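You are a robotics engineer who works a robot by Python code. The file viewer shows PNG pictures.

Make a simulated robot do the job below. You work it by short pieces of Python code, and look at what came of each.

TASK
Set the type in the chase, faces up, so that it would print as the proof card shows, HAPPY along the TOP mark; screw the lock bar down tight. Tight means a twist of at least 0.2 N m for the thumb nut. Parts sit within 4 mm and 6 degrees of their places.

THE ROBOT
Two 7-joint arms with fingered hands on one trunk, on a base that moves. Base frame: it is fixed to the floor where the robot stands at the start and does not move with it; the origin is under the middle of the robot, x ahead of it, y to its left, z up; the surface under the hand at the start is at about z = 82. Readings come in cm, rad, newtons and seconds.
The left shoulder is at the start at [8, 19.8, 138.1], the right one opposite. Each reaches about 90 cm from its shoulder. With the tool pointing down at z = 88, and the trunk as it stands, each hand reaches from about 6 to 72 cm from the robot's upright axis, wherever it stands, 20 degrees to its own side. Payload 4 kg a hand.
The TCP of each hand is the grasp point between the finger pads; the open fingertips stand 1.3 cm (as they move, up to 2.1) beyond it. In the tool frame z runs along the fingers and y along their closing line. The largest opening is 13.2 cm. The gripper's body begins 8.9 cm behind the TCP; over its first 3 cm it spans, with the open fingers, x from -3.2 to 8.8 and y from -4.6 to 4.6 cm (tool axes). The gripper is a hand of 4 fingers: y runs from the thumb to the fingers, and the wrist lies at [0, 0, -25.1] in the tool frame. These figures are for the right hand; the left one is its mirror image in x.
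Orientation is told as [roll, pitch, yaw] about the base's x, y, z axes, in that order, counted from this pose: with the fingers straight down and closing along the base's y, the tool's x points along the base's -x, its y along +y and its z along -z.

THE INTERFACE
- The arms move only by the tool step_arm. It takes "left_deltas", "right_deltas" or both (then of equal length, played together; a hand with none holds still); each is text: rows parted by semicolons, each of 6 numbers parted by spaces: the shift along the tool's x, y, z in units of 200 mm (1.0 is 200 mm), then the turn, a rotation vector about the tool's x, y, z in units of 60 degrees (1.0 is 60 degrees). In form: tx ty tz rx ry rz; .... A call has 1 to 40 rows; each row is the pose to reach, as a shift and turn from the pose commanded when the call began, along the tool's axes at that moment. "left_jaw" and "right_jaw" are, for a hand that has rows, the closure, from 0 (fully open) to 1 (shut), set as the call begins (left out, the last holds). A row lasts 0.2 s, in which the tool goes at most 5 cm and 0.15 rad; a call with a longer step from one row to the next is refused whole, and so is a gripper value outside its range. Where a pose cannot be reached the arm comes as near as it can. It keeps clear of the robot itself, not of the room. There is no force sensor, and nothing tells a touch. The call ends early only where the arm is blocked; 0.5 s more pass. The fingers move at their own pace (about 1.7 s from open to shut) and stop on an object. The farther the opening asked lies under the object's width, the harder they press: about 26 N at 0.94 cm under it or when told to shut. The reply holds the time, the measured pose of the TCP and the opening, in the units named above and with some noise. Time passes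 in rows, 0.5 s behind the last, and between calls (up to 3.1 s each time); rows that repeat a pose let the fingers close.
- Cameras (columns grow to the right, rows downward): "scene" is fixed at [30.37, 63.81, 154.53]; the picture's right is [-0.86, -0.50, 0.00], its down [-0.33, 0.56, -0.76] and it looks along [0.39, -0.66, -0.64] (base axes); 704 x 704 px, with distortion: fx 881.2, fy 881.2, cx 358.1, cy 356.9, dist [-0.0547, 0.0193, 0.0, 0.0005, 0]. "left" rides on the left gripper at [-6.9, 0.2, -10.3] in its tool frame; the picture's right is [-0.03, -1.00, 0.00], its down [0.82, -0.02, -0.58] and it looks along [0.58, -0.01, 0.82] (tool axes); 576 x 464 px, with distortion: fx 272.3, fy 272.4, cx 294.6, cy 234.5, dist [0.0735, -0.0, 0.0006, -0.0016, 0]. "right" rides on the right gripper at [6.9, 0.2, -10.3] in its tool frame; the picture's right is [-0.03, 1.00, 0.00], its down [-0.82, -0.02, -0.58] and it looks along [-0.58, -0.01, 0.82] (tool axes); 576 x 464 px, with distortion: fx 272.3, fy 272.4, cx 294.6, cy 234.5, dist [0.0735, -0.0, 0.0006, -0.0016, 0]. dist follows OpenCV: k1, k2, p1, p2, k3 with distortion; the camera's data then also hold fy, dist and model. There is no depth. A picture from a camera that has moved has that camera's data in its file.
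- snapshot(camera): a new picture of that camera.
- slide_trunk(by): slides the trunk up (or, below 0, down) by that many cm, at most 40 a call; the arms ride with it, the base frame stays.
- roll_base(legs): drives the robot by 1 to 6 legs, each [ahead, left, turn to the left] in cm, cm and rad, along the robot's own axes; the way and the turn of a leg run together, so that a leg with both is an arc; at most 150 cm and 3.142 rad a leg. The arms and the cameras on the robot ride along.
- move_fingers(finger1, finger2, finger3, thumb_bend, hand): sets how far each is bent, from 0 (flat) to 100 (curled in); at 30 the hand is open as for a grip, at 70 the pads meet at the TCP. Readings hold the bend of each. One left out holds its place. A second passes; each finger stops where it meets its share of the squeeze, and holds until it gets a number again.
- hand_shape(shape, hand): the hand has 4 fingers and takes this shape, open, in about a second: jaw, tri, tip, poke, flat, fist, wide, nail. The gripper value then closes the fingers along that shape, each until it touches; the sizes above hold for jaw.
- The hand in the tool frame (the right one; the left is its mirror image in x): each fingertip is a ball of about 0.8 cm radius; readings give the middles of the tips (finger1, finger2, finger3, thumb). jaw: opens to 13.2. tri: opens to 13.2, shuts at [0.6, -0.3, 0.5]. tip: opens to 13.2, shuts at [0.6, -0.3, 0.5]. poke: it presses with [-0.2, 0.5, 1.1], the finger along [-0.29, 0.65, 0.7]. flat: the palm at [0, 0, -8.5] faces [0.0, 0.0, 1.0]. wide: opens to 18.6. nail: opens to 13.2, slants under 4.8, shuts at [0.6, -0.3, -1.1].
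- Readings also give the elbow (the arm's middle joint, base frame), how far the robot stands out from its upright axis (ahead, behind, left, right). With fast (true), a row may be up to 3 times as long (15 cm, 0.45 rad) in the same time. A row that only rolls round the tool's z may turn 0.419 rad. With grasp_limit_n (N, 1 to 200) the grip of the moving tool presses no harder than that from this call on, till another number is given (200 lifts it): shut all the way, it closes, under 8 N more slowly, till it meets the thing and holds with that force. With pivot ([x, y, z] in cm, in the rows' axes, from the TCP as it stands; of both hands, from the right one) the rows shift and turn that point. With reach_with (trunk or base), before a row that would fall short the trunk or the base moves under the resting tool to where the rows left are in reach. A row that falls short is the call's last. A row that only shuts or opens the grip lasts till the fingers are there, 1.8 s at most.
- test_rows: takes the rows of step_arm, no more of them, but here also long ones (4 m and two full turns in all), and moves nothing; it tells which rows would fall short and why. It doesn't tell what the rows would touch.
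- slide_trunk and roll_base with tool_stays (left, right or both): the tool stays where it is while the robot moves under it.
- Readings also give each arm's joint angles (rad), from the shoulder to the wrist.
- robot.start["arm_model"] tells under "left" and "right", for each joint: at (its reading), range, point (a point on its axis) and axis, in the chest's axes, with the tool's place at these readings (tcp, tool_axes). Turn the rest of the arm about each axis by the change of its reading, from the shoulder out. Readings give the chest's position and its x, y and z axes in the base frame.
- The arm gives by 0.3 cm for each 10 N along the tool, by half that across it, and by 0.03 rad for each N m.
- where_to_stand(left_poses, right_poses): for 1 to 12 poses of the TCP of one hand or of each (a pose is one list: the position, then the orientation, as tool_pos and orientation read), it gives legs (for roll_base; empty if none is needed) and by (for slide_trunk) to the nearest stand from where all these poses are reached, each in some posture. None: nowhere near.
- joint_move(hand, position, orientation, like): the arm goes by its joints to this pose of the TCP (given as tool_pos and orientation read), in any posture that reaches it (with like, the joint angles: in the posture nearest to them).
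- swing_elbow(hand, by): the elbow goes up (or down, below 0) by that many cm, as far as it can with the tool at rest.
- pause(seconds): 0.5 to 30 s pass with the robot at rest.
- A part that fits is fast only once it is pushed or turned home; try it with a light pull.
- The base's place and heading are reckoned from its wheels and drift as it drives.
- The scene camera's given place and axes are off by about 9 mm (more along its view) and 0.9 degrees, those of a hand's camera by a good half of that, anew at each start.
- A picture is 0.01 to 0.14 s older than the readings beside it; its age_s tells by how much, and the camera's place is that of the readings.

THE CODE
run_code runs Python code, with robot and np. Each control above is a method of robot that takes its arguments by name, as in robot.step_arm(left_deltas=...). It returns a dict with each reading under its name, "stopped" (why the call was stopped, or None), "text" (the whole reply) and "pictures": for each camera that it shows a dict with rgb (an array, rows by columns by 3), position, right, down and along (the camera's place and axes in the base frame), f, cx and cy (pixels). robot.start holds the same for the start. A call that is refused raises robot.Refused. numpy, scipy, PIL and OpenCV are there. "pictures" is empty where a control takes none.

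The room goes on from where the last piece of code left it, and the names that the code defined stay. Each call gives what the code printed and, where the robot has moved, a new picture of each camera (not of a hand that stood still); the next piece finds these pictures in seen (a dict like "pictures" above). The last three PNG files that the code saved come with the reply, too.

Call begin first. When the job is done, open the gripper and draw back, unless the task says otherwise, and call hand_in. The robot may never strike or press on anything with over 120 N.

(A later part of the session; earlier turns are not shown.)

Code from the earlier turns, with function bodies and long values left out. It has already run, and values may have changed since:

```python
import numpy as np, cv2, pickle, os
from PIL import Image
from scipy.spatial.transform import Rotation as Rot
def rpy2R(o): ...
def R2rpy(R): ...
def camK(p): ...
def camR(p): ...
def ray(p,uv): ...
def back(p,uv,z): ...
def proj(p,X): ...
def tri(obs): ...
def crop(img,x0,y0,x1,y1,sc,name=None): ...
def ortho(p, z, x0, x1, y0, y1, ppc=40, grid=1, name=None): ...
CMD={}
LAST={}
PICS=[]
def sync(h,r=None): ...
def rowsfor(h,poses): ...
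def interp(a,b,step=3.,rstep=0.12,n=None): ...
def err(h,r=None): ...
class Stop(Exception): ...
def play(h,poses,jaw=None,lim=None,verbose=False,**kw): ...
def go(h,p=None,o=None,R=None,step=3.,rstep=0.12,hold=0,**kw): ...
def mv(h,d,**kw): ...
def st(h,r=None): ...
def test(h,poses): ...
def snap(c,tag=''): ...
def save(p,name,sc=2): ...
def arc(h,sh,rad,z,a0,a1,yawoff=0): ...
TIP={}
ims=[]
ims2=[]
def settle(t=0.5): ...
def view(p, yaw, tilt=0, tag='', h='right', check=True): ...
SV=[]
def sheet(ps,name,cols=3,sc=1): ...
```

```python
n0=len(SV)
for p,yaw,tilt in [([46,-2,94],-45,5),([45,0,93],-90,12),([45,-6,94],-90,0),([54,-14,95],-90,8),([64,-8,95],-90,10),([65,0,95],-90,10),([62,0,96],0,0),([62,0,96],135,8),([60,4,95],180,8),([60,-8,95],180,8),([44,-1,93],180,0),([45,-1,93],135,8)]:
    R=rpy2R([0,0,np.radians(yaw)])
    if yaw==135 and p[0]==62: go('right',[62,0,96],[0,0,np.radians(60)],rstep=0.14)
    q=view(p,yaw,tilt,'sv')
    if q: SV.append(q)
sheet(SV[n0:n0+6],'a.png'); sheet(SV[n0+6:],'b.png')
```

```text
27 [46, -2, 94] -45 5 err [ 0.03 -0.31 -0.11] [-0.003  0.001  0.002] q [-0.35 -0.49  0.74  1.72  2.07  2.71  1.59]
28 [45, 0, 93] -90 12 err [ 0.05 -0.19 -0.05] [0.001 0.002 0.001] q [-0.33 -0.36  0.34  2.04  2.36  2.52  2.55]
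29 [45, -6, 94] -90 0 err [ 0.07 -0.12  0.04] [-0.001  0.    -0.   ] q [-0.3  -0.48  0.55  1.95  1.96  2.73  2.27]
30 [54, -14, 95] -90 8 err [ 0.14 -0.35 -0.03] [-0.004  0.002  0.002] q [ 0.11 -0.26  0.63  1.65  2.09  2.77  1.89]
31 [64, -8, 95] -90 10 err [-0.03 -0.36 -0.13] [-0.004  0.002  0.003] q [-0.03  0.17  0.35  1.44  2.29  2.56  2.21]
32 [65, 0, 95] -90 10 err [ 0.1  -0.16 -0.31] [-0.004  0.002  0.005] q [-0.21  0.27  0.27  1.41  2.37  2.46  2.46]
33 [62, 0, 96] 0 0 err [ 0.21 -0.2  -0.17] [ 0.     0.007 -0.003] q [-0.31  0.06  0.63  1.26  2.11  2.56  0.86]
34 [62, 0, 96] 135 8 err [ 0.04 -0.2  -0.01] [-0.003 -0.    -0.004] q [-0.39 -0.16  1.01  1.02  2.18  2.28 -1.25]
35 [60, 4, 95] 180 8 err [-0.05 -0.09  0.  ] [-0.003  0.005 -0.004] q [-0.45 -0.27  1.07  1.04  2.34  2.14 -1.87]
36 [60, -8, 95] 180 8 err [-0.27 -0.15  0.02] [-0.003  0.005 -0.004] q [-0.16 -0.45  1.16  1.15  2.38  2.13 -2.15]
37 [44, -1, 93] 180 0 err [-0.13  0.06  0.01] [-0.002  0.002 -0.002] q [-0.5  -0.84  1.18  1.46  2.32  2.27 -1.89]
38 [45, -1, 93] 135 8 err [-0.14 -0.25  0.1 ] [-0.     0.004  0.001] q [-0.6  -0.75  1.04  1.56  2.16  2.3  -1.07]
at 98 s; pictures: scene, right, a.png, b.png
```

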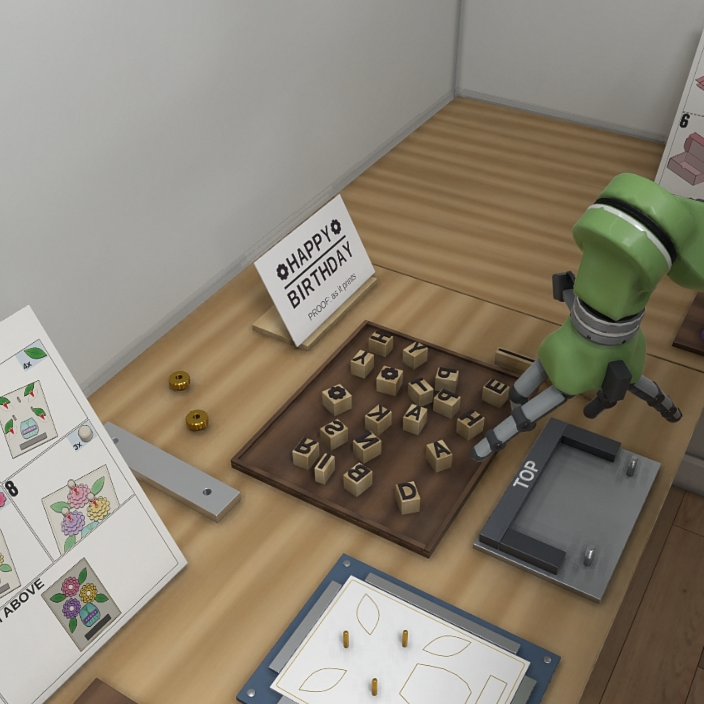

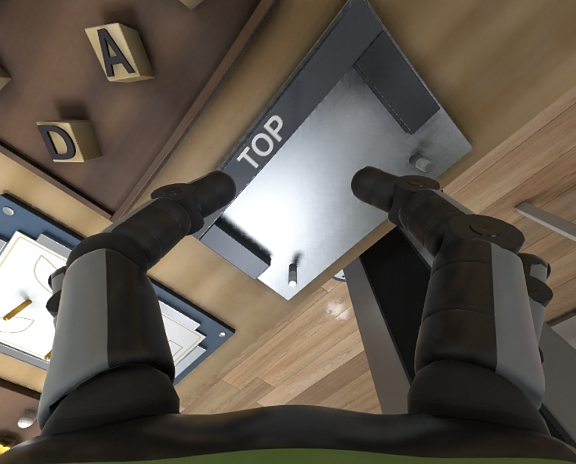

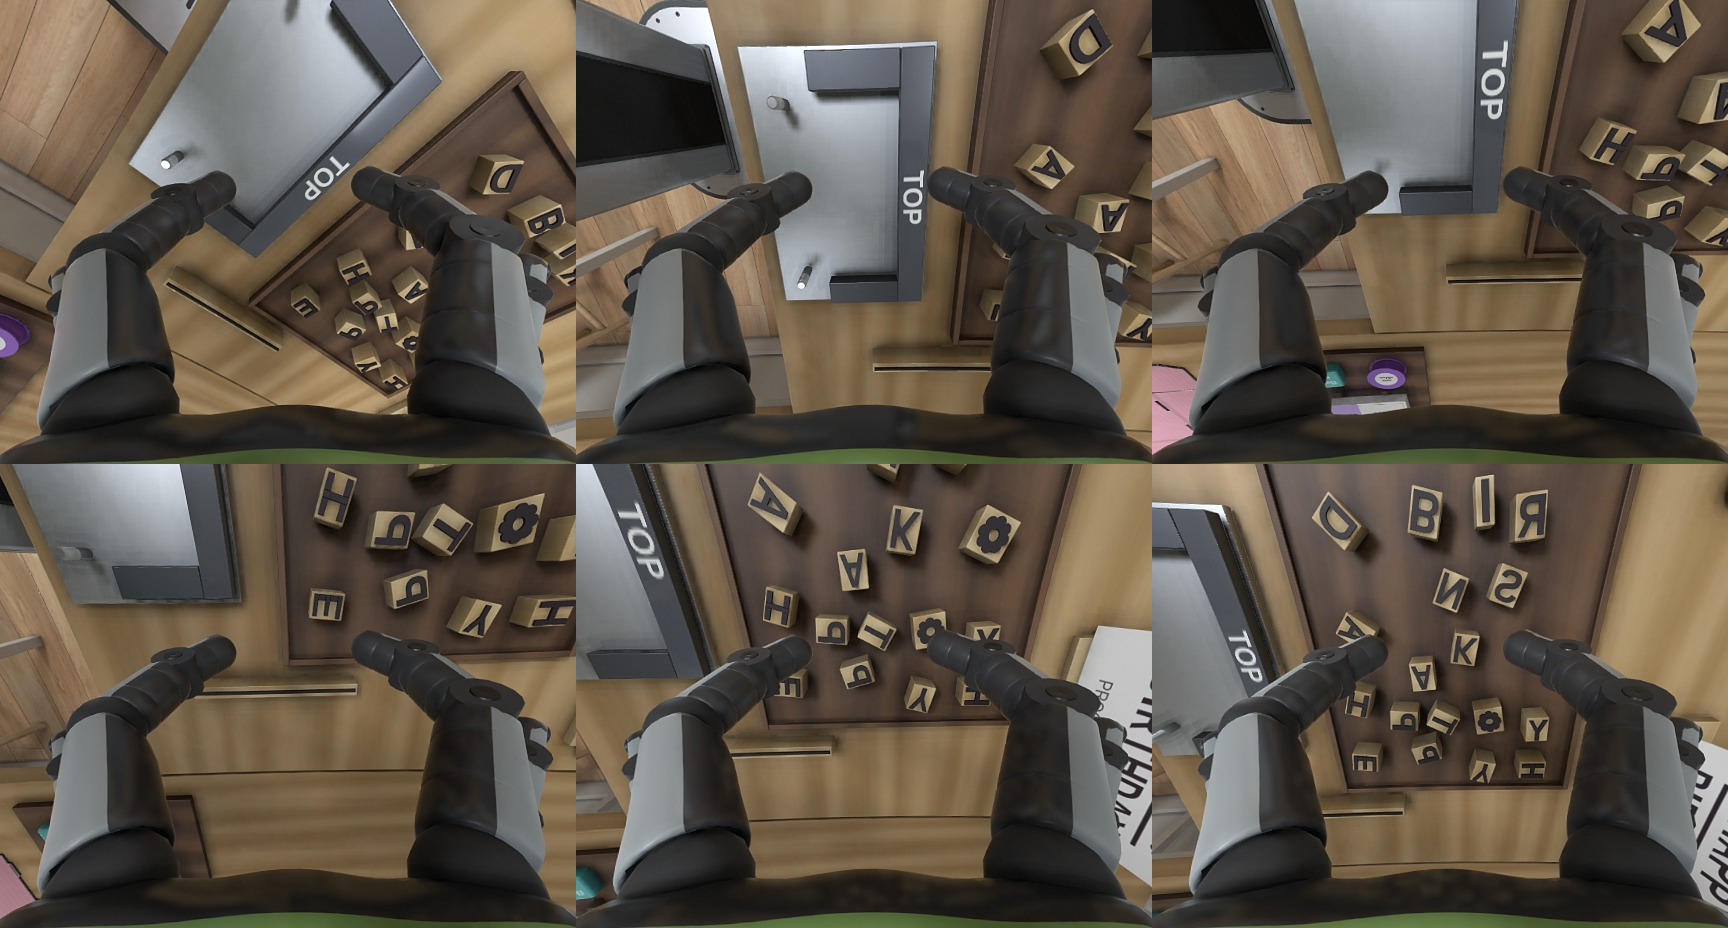

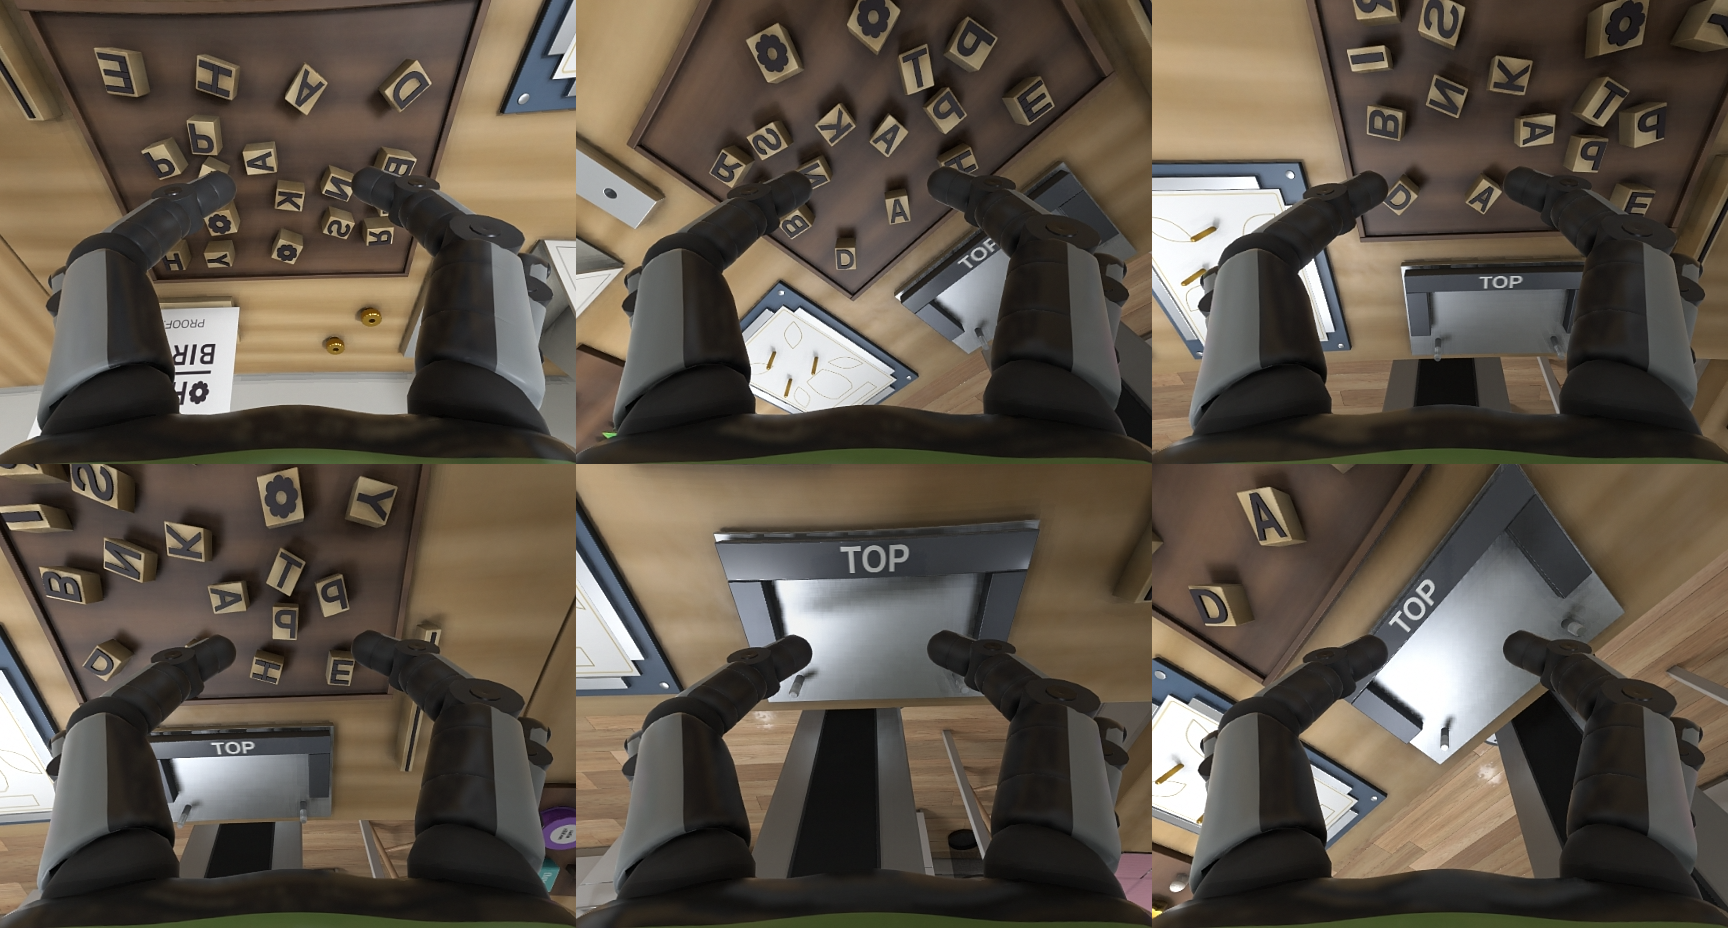

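```python
pickle.dump(PICS,open('pics.pkl','wb'))
ims=[ortho(PICS[i],84.8,52,77,-17,12,ppc=26,grid=2) for i in (18,32,33,36)]
sheet(ims,'a.png',cols=2)
p=PICS[18]; print(p['position'],p['meas'][0],p['meas'][1].T@(p['position']-p['meas'][0]))
for p in SV[:8]: print(p['meas'][1].T@(p['position']-p['meas'][0]), p['meas'][1].T@p['along'])
```

```text
[ 66.05  -8.98 107.32] [66.15 -4.01 95.91] [  6.881   0.127 -10.37 ]
[  6.91    0.263 -10.188] [-0.578 -0.015  0.816]
[  6.996   0.019 -10.149] [-0.577 -0.014  0.816]
[  6.861   0.125 -10.386] [-0.577 -0.015  0.817]
[  6.877  -0.003 -10.29 ] [-0.58  -0.016  0.815]
[  6.881   0.127 -10.37 ] [-0.578 -0.016  0.816]
[  6.761   0.056 -10.366] [-0.575 -0.017  0.818]
[  6.963   0.127 -10.212] [-0.578 -0.017  0.816]
[  6.901   0.279 -10.301] [-0.578 -0.015  0.816]
at 98 s; pictures: a.png
```

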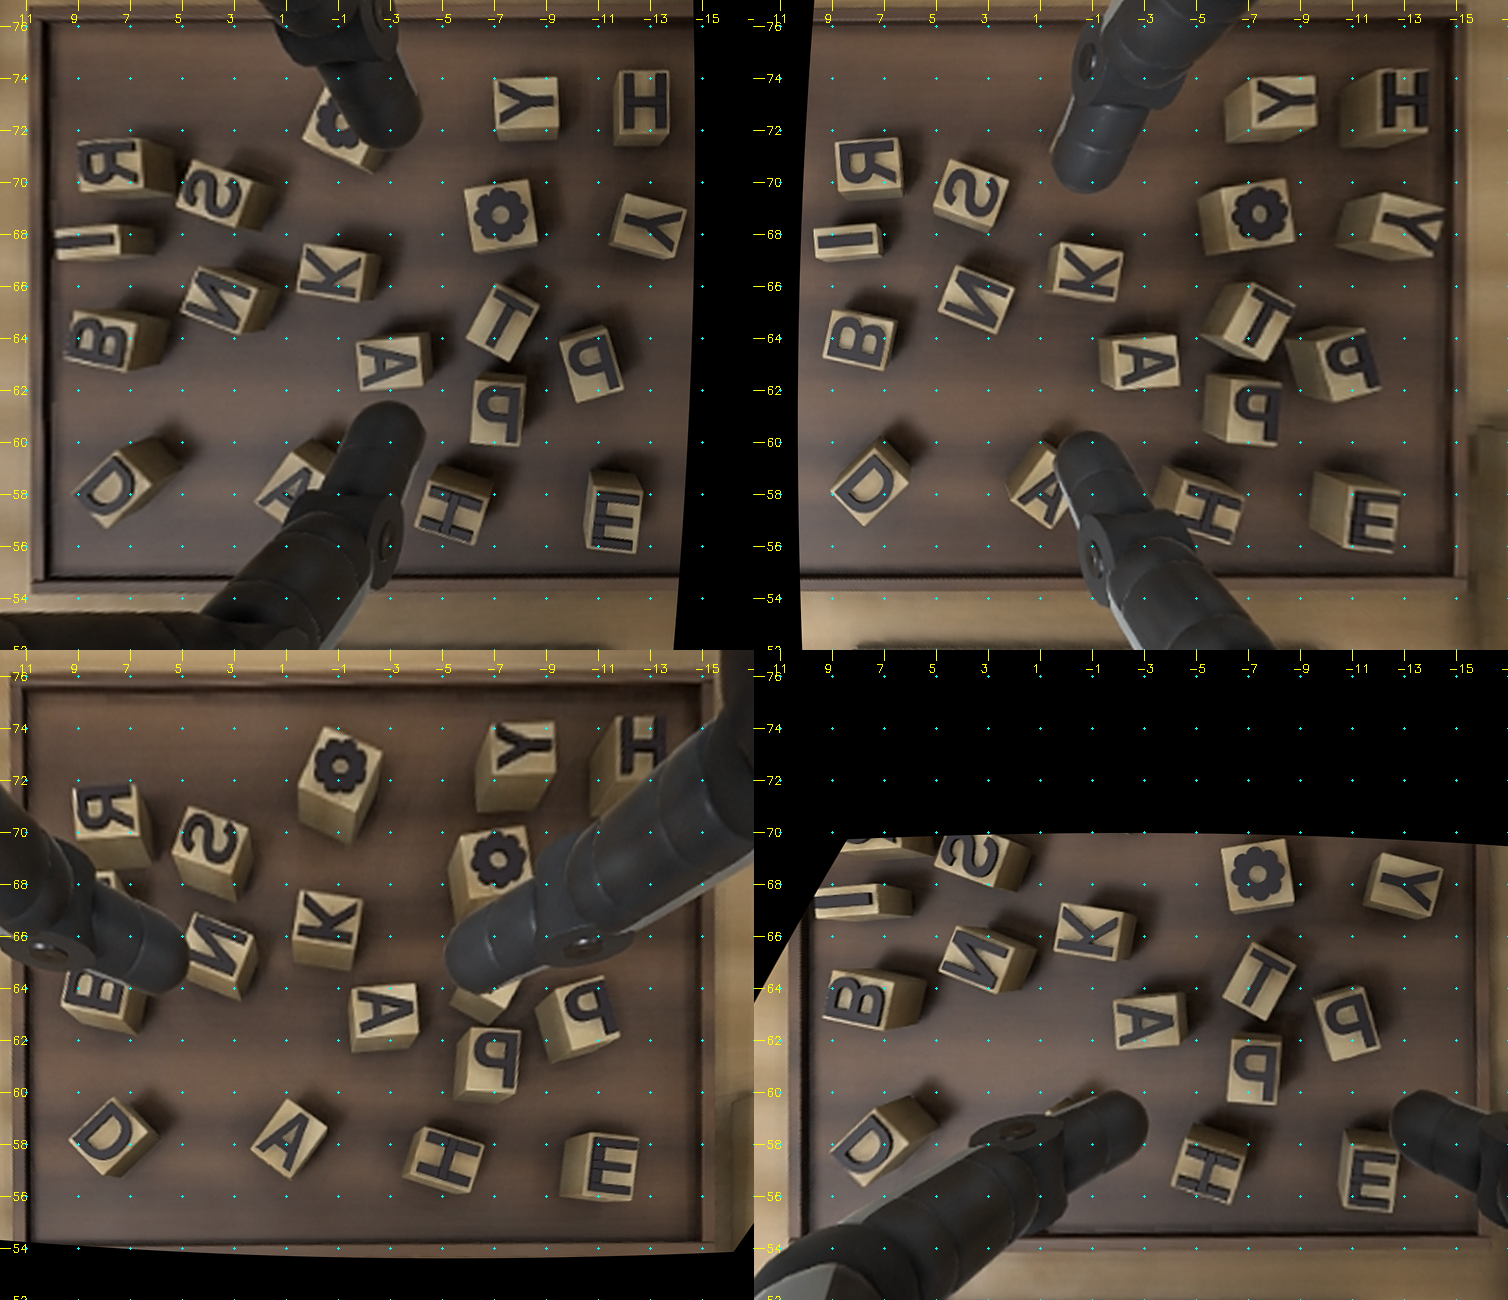

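```python
B0=dict(R=(70.7,7.7),S=(69.6,3.8),I=(67.7,8.5),N=(65.6,3.6),B=(64,8.1),D=(58.2,7.7),A1=(58.2,0.9),H1=(57.4,-5.4),E=(57.2,-11.6),A2=(63,-2.9),K=(66.6,-0.7),F1=(72.5,-1.2),Y1=(73,-8.3),H2=(73.1,-12.8),F2=(68.7,-7.3),Y2=(68.3,-13.2),T=(64.7,-7.3),P1=(61.2,-7.1),P2=(63,-10.8))
HM=np.zeros((464,576),np.uint8)
cv2.fillPoly(HM,[np.array([(237,180),(215,168),(150,188),(140,212),(75,243),(45,268),(36,430),(0,440),(0,464),(576,464),(576,440),(548,430),(553,262),(520,222),(445,195),(440,178),(370,164),(350,180),(355,200),(400,230),(430,260),(420,360),(407,412),(290,403),(180,412),(175,370),(152,272),(215,215),(237,195)])],1)
HM=cv2.dilate(HM,np.ones((5,5),np.uint8))
def visible(p,c,z,rad=1.3,mask=HM):
    a=np.linspace(0,2*np.pi,12,endpoint=False)
    P=np.c_[c[0]+rad*np.cos(a),c[1]+rad*np.sin(a),np.full(12,z)]
    if ((P-p['position'])@camR(p)[:,2]).min()<1: return False
    uv=proj(p,P)
    if uv.min()<2 or uv[:,0].max()>573 or uv[:,1].max()>461: return False
    return mask is None or not mask[uv[:,1].astype(int),uv[:,0].astype(int)].any()
def lettermap(im):
    f=im.astype(np.float32); return (f[...,0]-f[...,2])/(f.sum(-1)/3+25)
def patch(p,c,z,h,ppc=30): return ortho(p,z,c[0]-h,c[0]+h,c[1]-h,c[1]+h,ppc,grid=0)
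def elev(p,c,z):
    d=np.r_[c[0],c[1],z]-p['position']; return -d[2]/np.linalg.norm(d),np.linalg.norm(d)
ZL=84.8
OBS=[]; refs=[]
for k,c in B0.items():
    vs=[p for p in SV if visible(p,c,ZL) and elev(p,c,ZL)[0]>0.7]
    ref=max(vs,key=lambda p:elev(p,c,ZL)[0]-0.003*elev(p,c,ZL)[1])
    T=patch(ref,c,ZL,1.2); refs.append(T)
    g=lambda im: cv2.GaussianBlur(im[...,0].astype(np.float32),(0,0),1.0)
    lm=(lettermap(T)<0.12).astype(np.uint8)
    n,lab,stt,cen=cv2.connectedComponentsWithStats(lm); j=1+np.argmax(stt[1:,4]); m=cv2.dilate((lab==j).astype(np.uint8),np.ones((7,7),np.uint8)).astype(np.float32)
    for p in vs:
        S=patch(p,c,ZL,1.8)
        res=cv2.matchTemplate(g(S),g(T),cv2.TM_CCOEFF_NORMED,mask=m); res=np.nan_to_num(res)
        i,j=np.unravel_index(res.argmax(),res.shape)
        if res[i,j]<0.8 or min(i,j)<1 or max(i,j)>res.shape[0]-2: continue
        di=.5*(res[i-1,j]-res[i+1,j])/(res[i-1,j]-2*res[i,j]+res[i+1,j]); dj=.5*(res[i,j-1]-res[i,j+1])/(res[i,j-1]-2*res[i,j]+res[i,j+1])
        X=[c[0]-(i+di-18)/30,c[1]-(j+dj-18)/30,ZL]
        OBS.append((k,p['id'],proj(p,X)[0],res[i,j]))
print(len(OBS)); 
from collections import Counter
print(Counter(o[1] for o in OBS))
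from scipy.optimize import least_squares
names=list(B0)
Rcam0=np.mean([p['meas'][1].T@camR(p) for p in SV],0); u,_,vt=np.linalg.svd(Rcam0); Rcam0=u@vt; tcam0=np.array([6.9,0.2,-10.3])
def toolpose(p,src):
    if src=='cam':
        R=camR(p)@Rcam0.T; return p['position']-R@tcam0,R
    return p[src]
def withpose(p,tp,m):
    q=dict(p); pos,R=tp; Rc=R@Rcam0@Rot.from_rotvec(m[3:6]).as_matrix()
    q['position']=pos+R@(tcam0+m[:3]); q['right'],q['down'],q['along']=Rc.T; return q
def ba(src):
    ids=sorted(set(o[1] for o in OBS))
    byv={i:[o for o in OBS if o[1]==i] for i in ids}
    def f(x):
        X=x[6:].reshape(-1,3); out=[]
        for i in ids:
            q=withpose(PICS[i],toolpose(PICS[i],src),x[:6])
            out.append((proj(q,X[[names.index(o[0]) for o in byv[i]]])-np.array([o[2] for o in byv[i]])).ravel())
        return np.concatenate(out)
    x0=np.r_[np.zeros(6),np.array([[*B0[k],ZL] for k in names]).ravel()]
    r=least_squares(f,x0,loss='soft_l1'); print(src,'rms',np.sqrt(np.mean(r.fun**2)),r.x[:6],'z',r.x[6:].reshape(-1,3)[:,2].mean(),r.x[6:].reshape(-1,3)[:,2].std()); return r.x
for src in('cam','meas','cmd'): x=ba(src)
```

```text
146
Counter({18: 16, 32: 13, 21: 12, 33: 11, 19: 11, 34: 10, 35: 9, 20: 8, 22: 8, 23: 8, 36: 8, 17: 7, 16: 6, 31: 6, 30: 6, 24: 5, 25: 1, 26: 1})
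cam rms 0.6252921232868374 [ 0.44   0.062 -0.598 -0.002 -0.003  0.003] z 84.91060700379857 0.05158334422880483
meas rms 0.5682218615206811 [ 0.431 -0.043 -0.862  0.003 -0.     0.006] z 84.9950616926631 0.07518765486663201
cmd rms 1.3168801562247618 [ 0.274  0.026 -1.183  0.008 -0.002  0.006] z 85.43474287784812 0.1331699955090675
at 98 s; pictures: none, as the robot has not moved
```

```python
def avgpose(p):
    a=toolpose(p,'cam'); b=p['meas']
    return (a[0]+b[0])/2, a[1]@Rot.from_rotvec(Rot.from_matrix(a[1].T@b[1]).as_rotvec()/2).as_matrix()
ids=sorted(set(o[1] for o in OBS)); byv={i:[o for o in OBS if o[1]==i] for i in ids}
def f(x):
    X=x[6:6+57].reshape(-1,3); D=x[63:].reshape(-1,6); out=[]
    for i,d in zip(ids,D):
        pos,R=avgpose(PICS[i]); q=withpose(PICS[i],(pos+d[:3],Rot.from_rotvec(d[3:]).as_matrix()@R),x[:6])
        out.append((proj(q,X[[names.index(o[0]) for o in byv[i]]])-np.array([o[2] for o in byv[i]])).ravel()/0.3)
    out.append((D/np.array([.05]*3+[.0012]*3)).ravel()); out.append(x[:6]/np.array([.4]*3+[.006]*3))
    return np.concatenate(out)
x0=np.r_[np.zeros(6),np.array([[*B0[k],ZL] for k in names]).ravel(),np.zeros(6*len(ids))]
r=least_squares(f,x0,loss='soft_l1'); MNT=r.x[:6]; cov=np.linalg.inv(r.jac.T@r.jac)
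print(MNT,np.sqrt(np.diag(cov))[:6],'rms px',0.3*np.sqrt(np.mean(r.fun[:2*len(OBS)]**2)))
XB=r.x[6:63].reshape(-1,3); print(XB[:,2]); DD=r.x[63:].reshape(-1,6); print(DD.std(0))
DV=dict(zip(ids,DD))
def drawtips(p,m,sc=4,box=(130,140,460,290)):
    q=withpose(p,(np.zeros(3),np.eye(3)),m); im=crop(p['rgb'],*box,sc); im=np.clip((im/255.)**0.6*255,0,255).astype(np.uint8)
    for t in p['tips']:
        d=t-q['position']; L=np.linalg.norm(d); d/=L; a=np.cross(d,[0,1,0.]); a/=np.linalg.norm(a); b=np.cross(d,a)
        an=np.linspace(0,2*np.pi,40); P=t+0.8*(np.cos(an)[:,None]*a+np.sin(an)[:,None]*b)
        for u in (proj(q,P)+.5-box[:2])*sc: cv2.circle(im,(int(u[0]),int(u[1])),1,(255,0,0),-1)
    return im
tp=[p for p in PICS if p['tag'].startswith('tip')]
sheet([drawtips(tp[0],MNT),drawtips(tp[1],MNT)],'a.png',cols=1)
sheet([drawtips(tp[0],MNT*0),drawtips(tp[1],MNT*0)],'b.png',cols=1)
```

```text
[ 0.368  0.035 -0.702  0.003 -0.003  0.004] [0.038 0.033 0.213 0.001 0.001 0.002] rms px 0.06751610949666564
[84.899 84.896 84.838 84.934 84.907 84.931 84.903 84.896 84.896 84.922 84.884 84.91  84.919 84.903 84.906 84.895 84.906 84.898 84.894]
[0.029 0.029 0.024 0.    0.    0.   ]
at 98 s; pictures: a.png, b.png
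```

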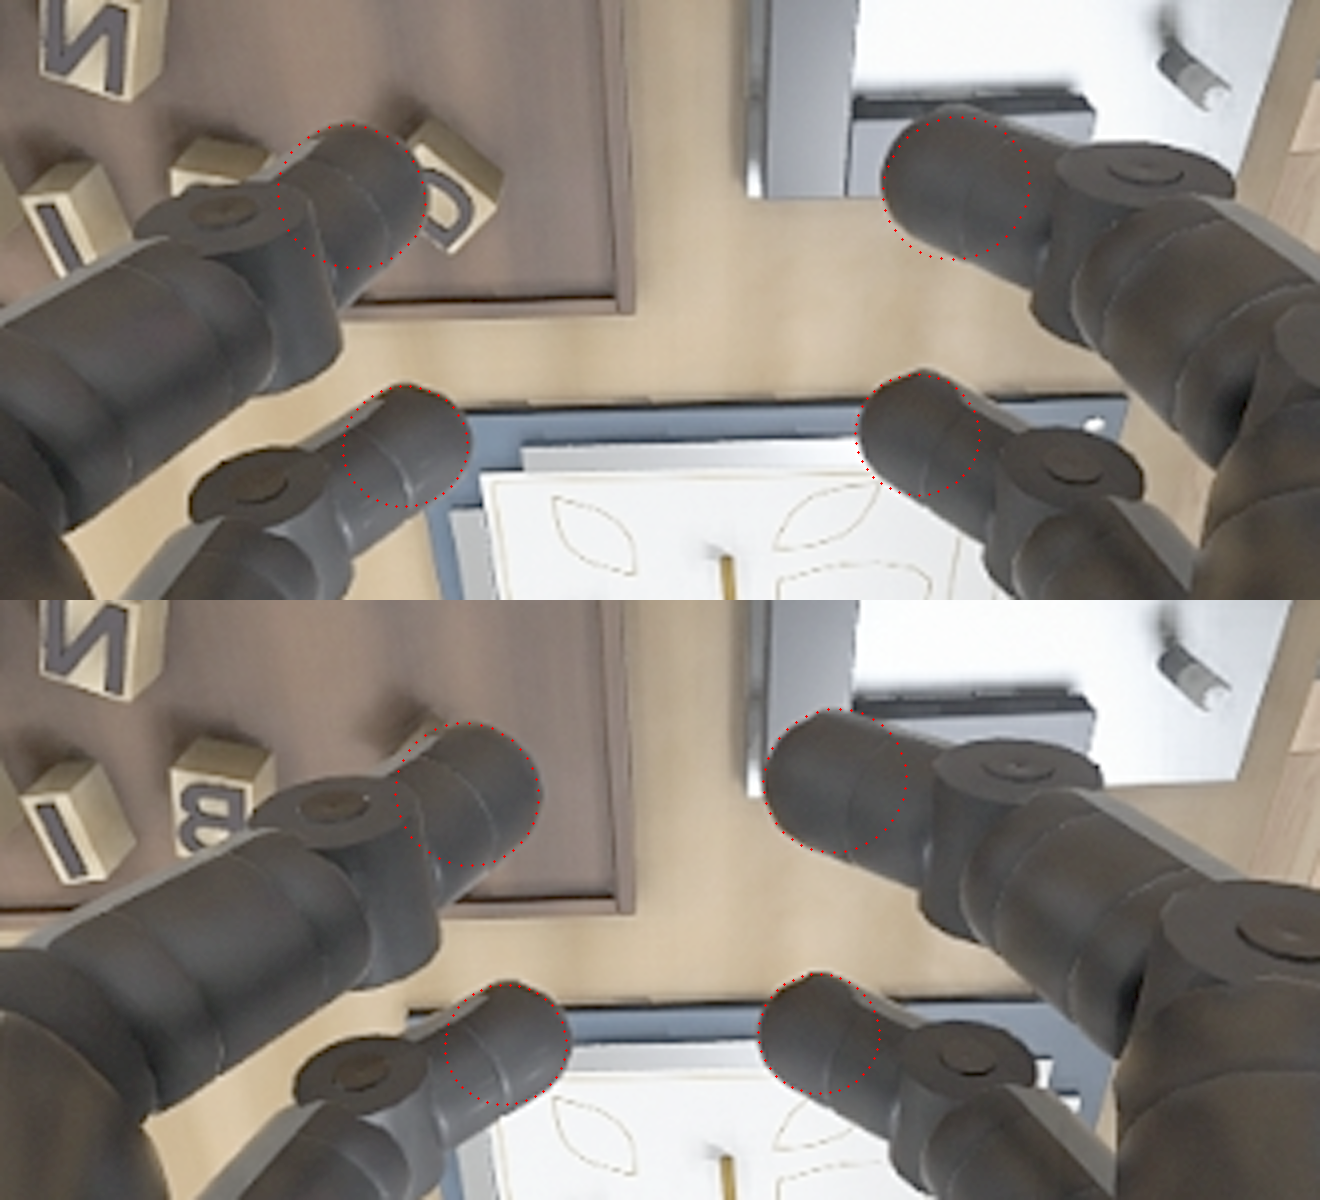

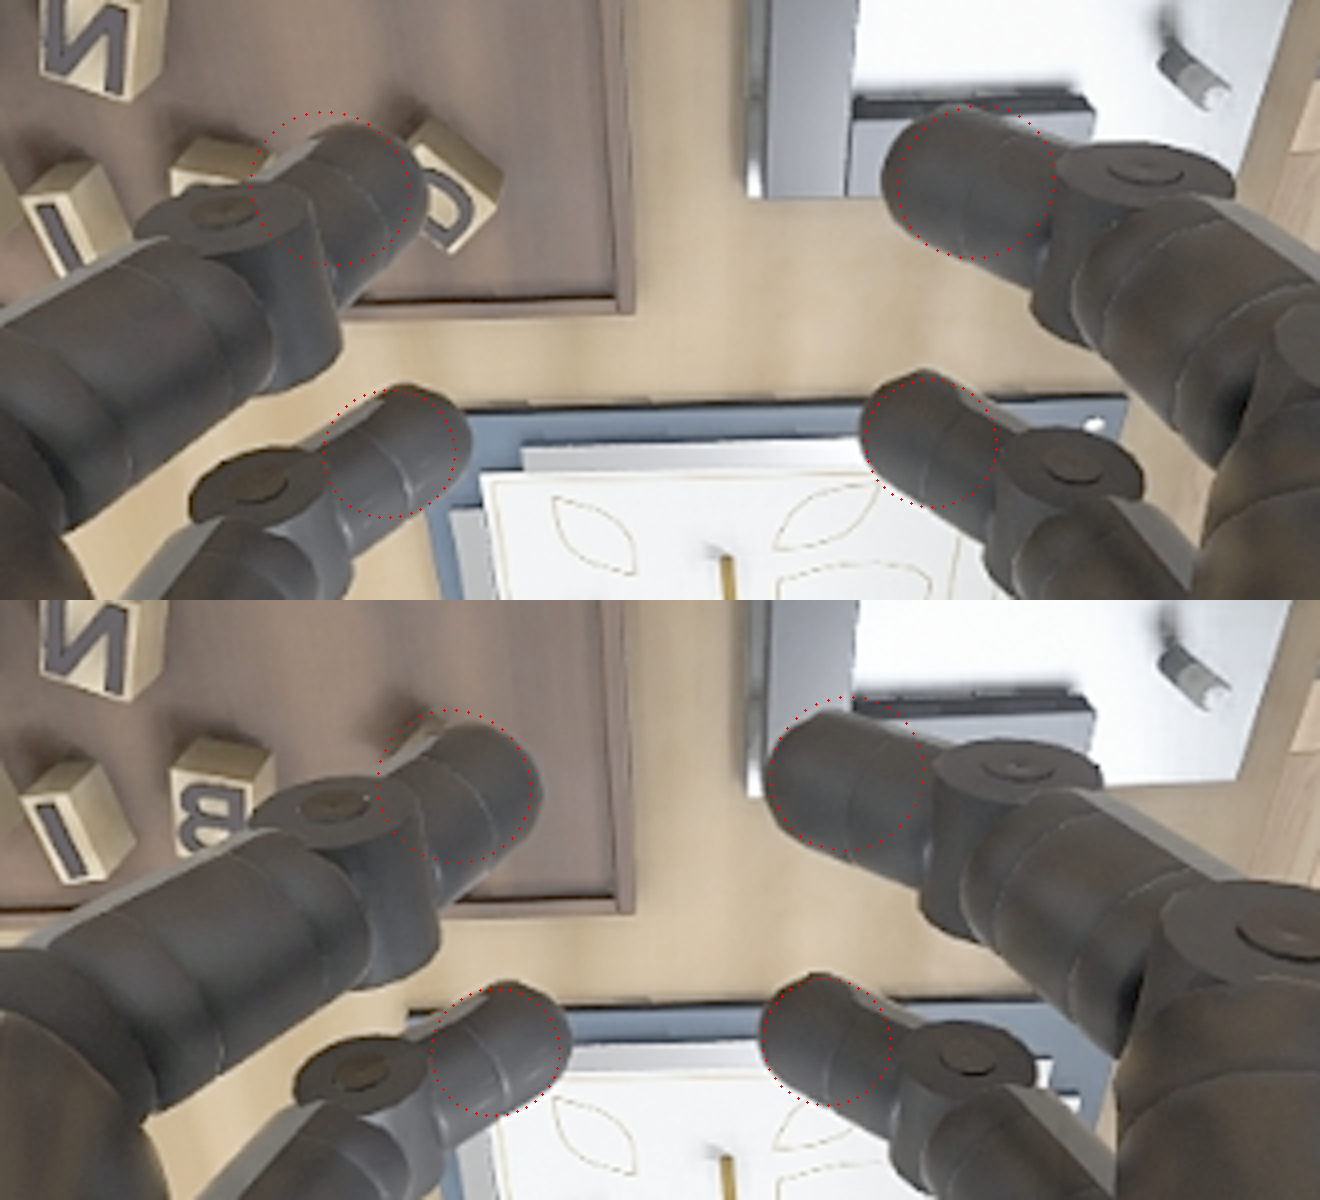

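```python
def fix(p):
    pos,R=avgpose(p); d=DV.get(p['id'],np.zeros(6))
    q=withpose(p,(pos+d[:3],Rot.from_rotvec(d[3:]).as_matrix()@R),MNT); q['tool']=(pos+d[:3],Rot.from_rotvec(d[3:]).as_matrix()@R); return q
FV={p['id']:fix(p) for p in SV}
# manual points
def T(obs): 
    X=tri([(FV[i],uv) for i,uv in obs]); return X,[np.round(np.linalg.norm(proj(FV[i],X)[0]-uv),1) for i,uv in obs]
crop(PICS[26]['rgb'],120,5,470,240,4,'a.png')
crop(PICS[15]['rgb'],210,30,440,320,4,'b.png')
crop(PICS[28]['rgb'],150,30,380,320,4,'c.png')
```

```text
at 98 s; pictures: a.png, b.png, c.png
```

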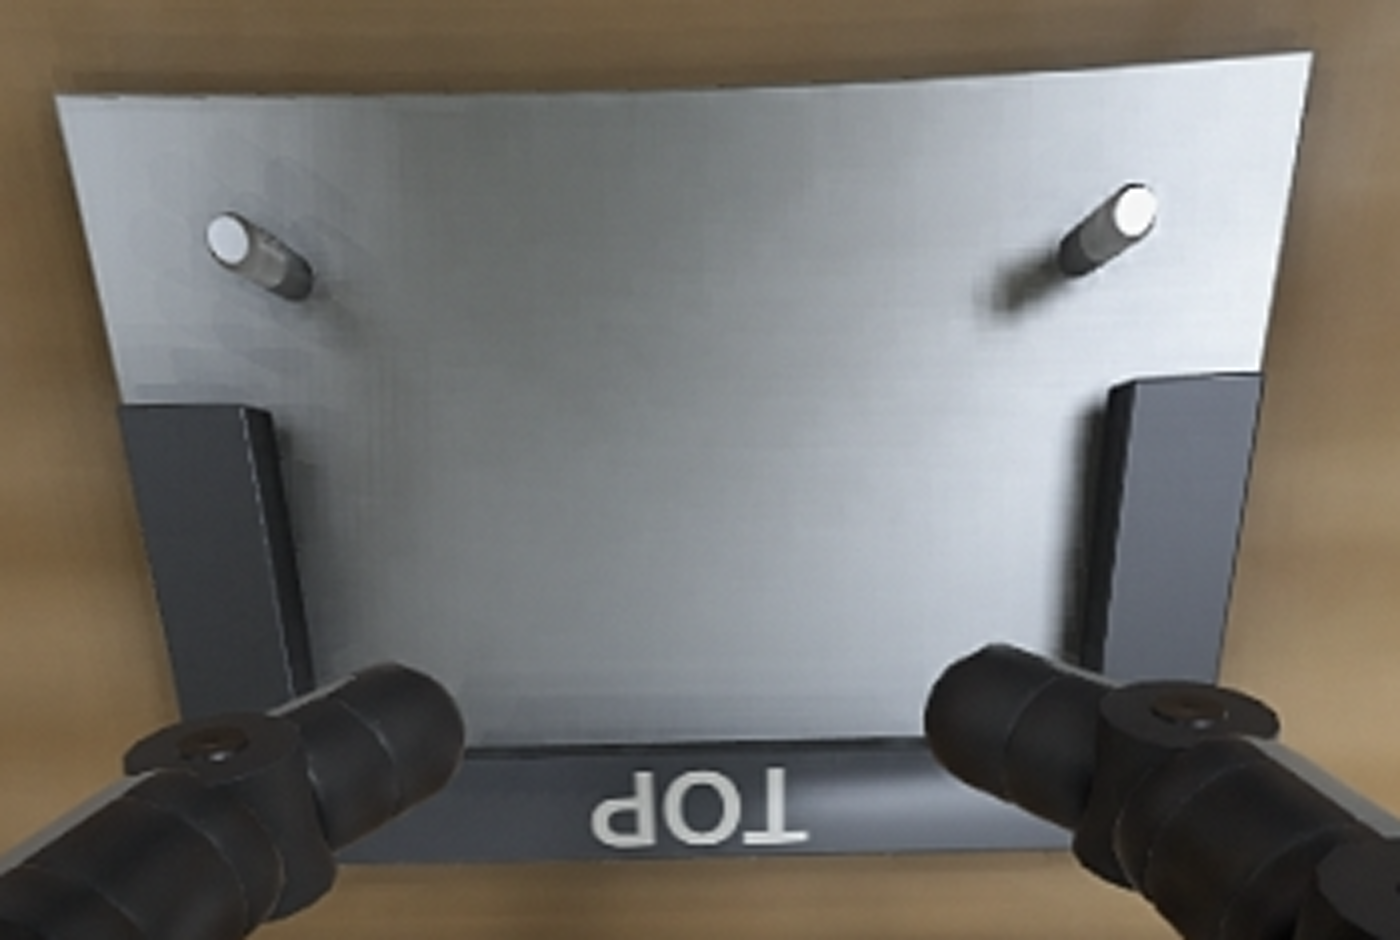

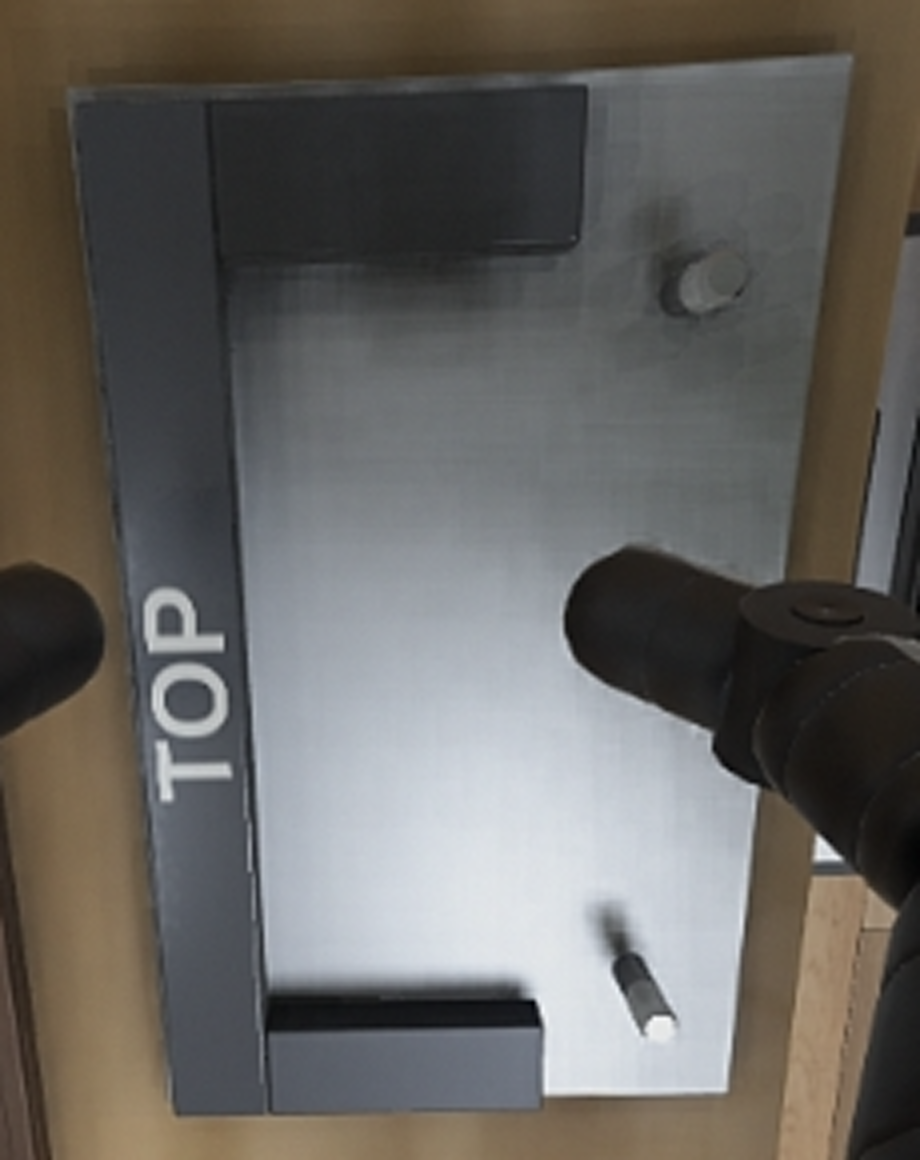

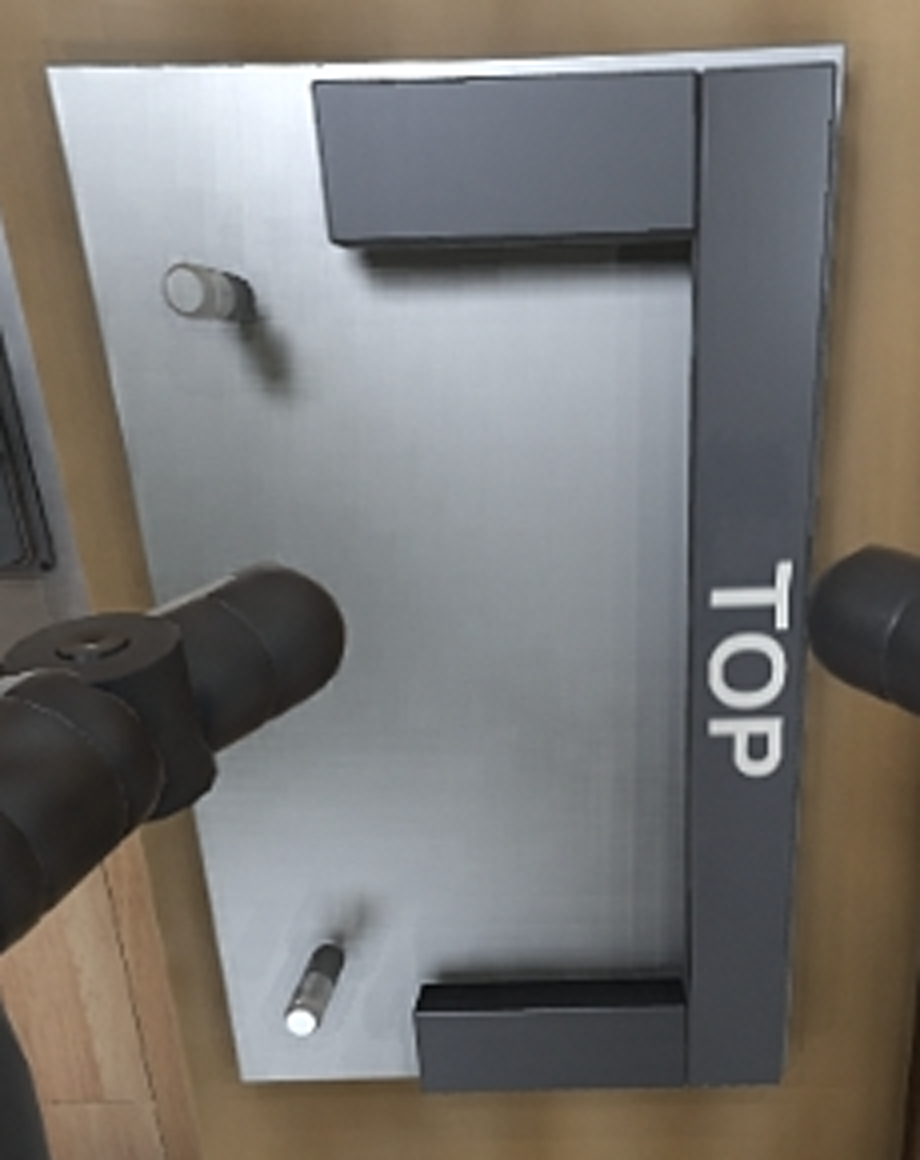

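```python
off={26:(120,5),15:(210,30),28:(150,30)}
def U(i,u,v): return (i,np.array([off[i][0]+u/4-.5,off[i][1]+v/4-.5]))
pts={
'plate near R':[U(26,55,95),U(15,853,55),U(28,241,1080)],
'plate near L':[U(26,1313,52),U(15,728,1094),U(28,47,67)],
'studR top':[U(26,229,239),U(15,722,275),U(28,303,1019)],
'studL top':[U(26,1135,210),U(15,659,1026),U(28,187,289)],
'wallR inner end top':[U(26,244,406),U(15,579,239),U(28,416,1011)],
'wallR outer end top':[U(26,118,406),U(15,588,85),U(28,421,1091)],
'wallL inner end top':[U(26,1135,380),U(15,542,1027),U(28,331,242)],
'wallL outer end top':[U(26,1264,373),U(15,542,1109),U(28,312,82)],
'wallR inner corner top':[U(15,219,254),U(28,686,1006)],
'wallL inner corner top':[U(15,268,1031),U(28,695,230)],
'outer far R':[U(15,75,101),U(28,782,1085)],
'outer far L':[U(15,174,1114),U(28,835,64)],
'wallR inner end bot':[U(26,272,412),U(28,420,984)],
'wallL inner end bot':[U(26,1111,388),U(15,538,999)],
}
CH={}
for k,o in pts.items(): X,e=T(o); CH[k]=X; print(k,X,e)
```

```text
plate near R [ 36.161 -11.819  82.555] [np.float64(0.7), np.float64(0.7), np.float64(0.2)]
plate near L [36.204  9.079 82.668] [np.float64(0.5), np.float64(0.8), np.float64(0.8)]
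studR top [38.718 -8.415 85.119] [np.float64(0.2), np.float64(0.2), np.float64(0.3)]
studL top [38.699  5.704 85.166] [np.float64(0.5), np.float64(0.7), np.float64(0.8)]
wallR inner end top [40.865 -9.194 83.715] [np.float64(0.4), np.float64(1.0), np.float64(0.5)]
wallR outer end top [ 40.858 -11.344  83.815] [np.float64(0.8), np.float64(0.8), np.float64(0.1)]
wallL inner end top [40.89   6.437 83.939] [np.float64(0.5), np.float64(0.4), np.float64(0.4)]
wallL outer end top [40.856  8.638 83.855] [np.float64(0.7), np.float64(0.9), np.float64(0.6)]
wallR inner corner top [47.108 -9.157 83.779] [np.float64(0.5), np.float64(0.4)]
wallL inner corner top [47.071  6.46  83.832] [np.float64(0.6), np.float64(0.7)]
outer far R [ 49.365 -11.392  83.752] [np.float64(1.0), np.float64(0.7)]
outer far L [49.327  8.65  83.755] [np.float64(0.0), np.float64(0.0)]
wallR inner end bot [40.887 -9.06  82.753] [np.float64(0.3), np.float64(0.2)]
wallL inner end bot [40.82   6.45  82.688] [np.float64(1.2), np.float64(0.9)]
at 98 s; pictures: none, as the robot has not moved
```

```python
def fused(c,z,h=2.0,ppc=60,views=None,minel=0.75,ret=False):
    vs=[p for p in (views or FV.values()) if visible(p,c,z,1.5) and elev(p,c,z)[0]>minel]
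    ims=np.array([patch(p,c,z,h,ppc) for p in vs])
    return np.median(ims,0).astype(np.uint8)
for z,nm in((84.75,'a.png'),):
    ims=[]
    for k,X in zip(names,XB):
        im=fused(X[:2],z,ppc=70); cv2.putText(im,k,(3,18),0,.6,(255,255,0),2); ims.append(im)
    sheet(ims,nm,cols=5)
crop(PICS[16]['rgb'],30,0,360,240,4,'b.png')
```

```text
at 98 s; pictures: a.png, b.png
```

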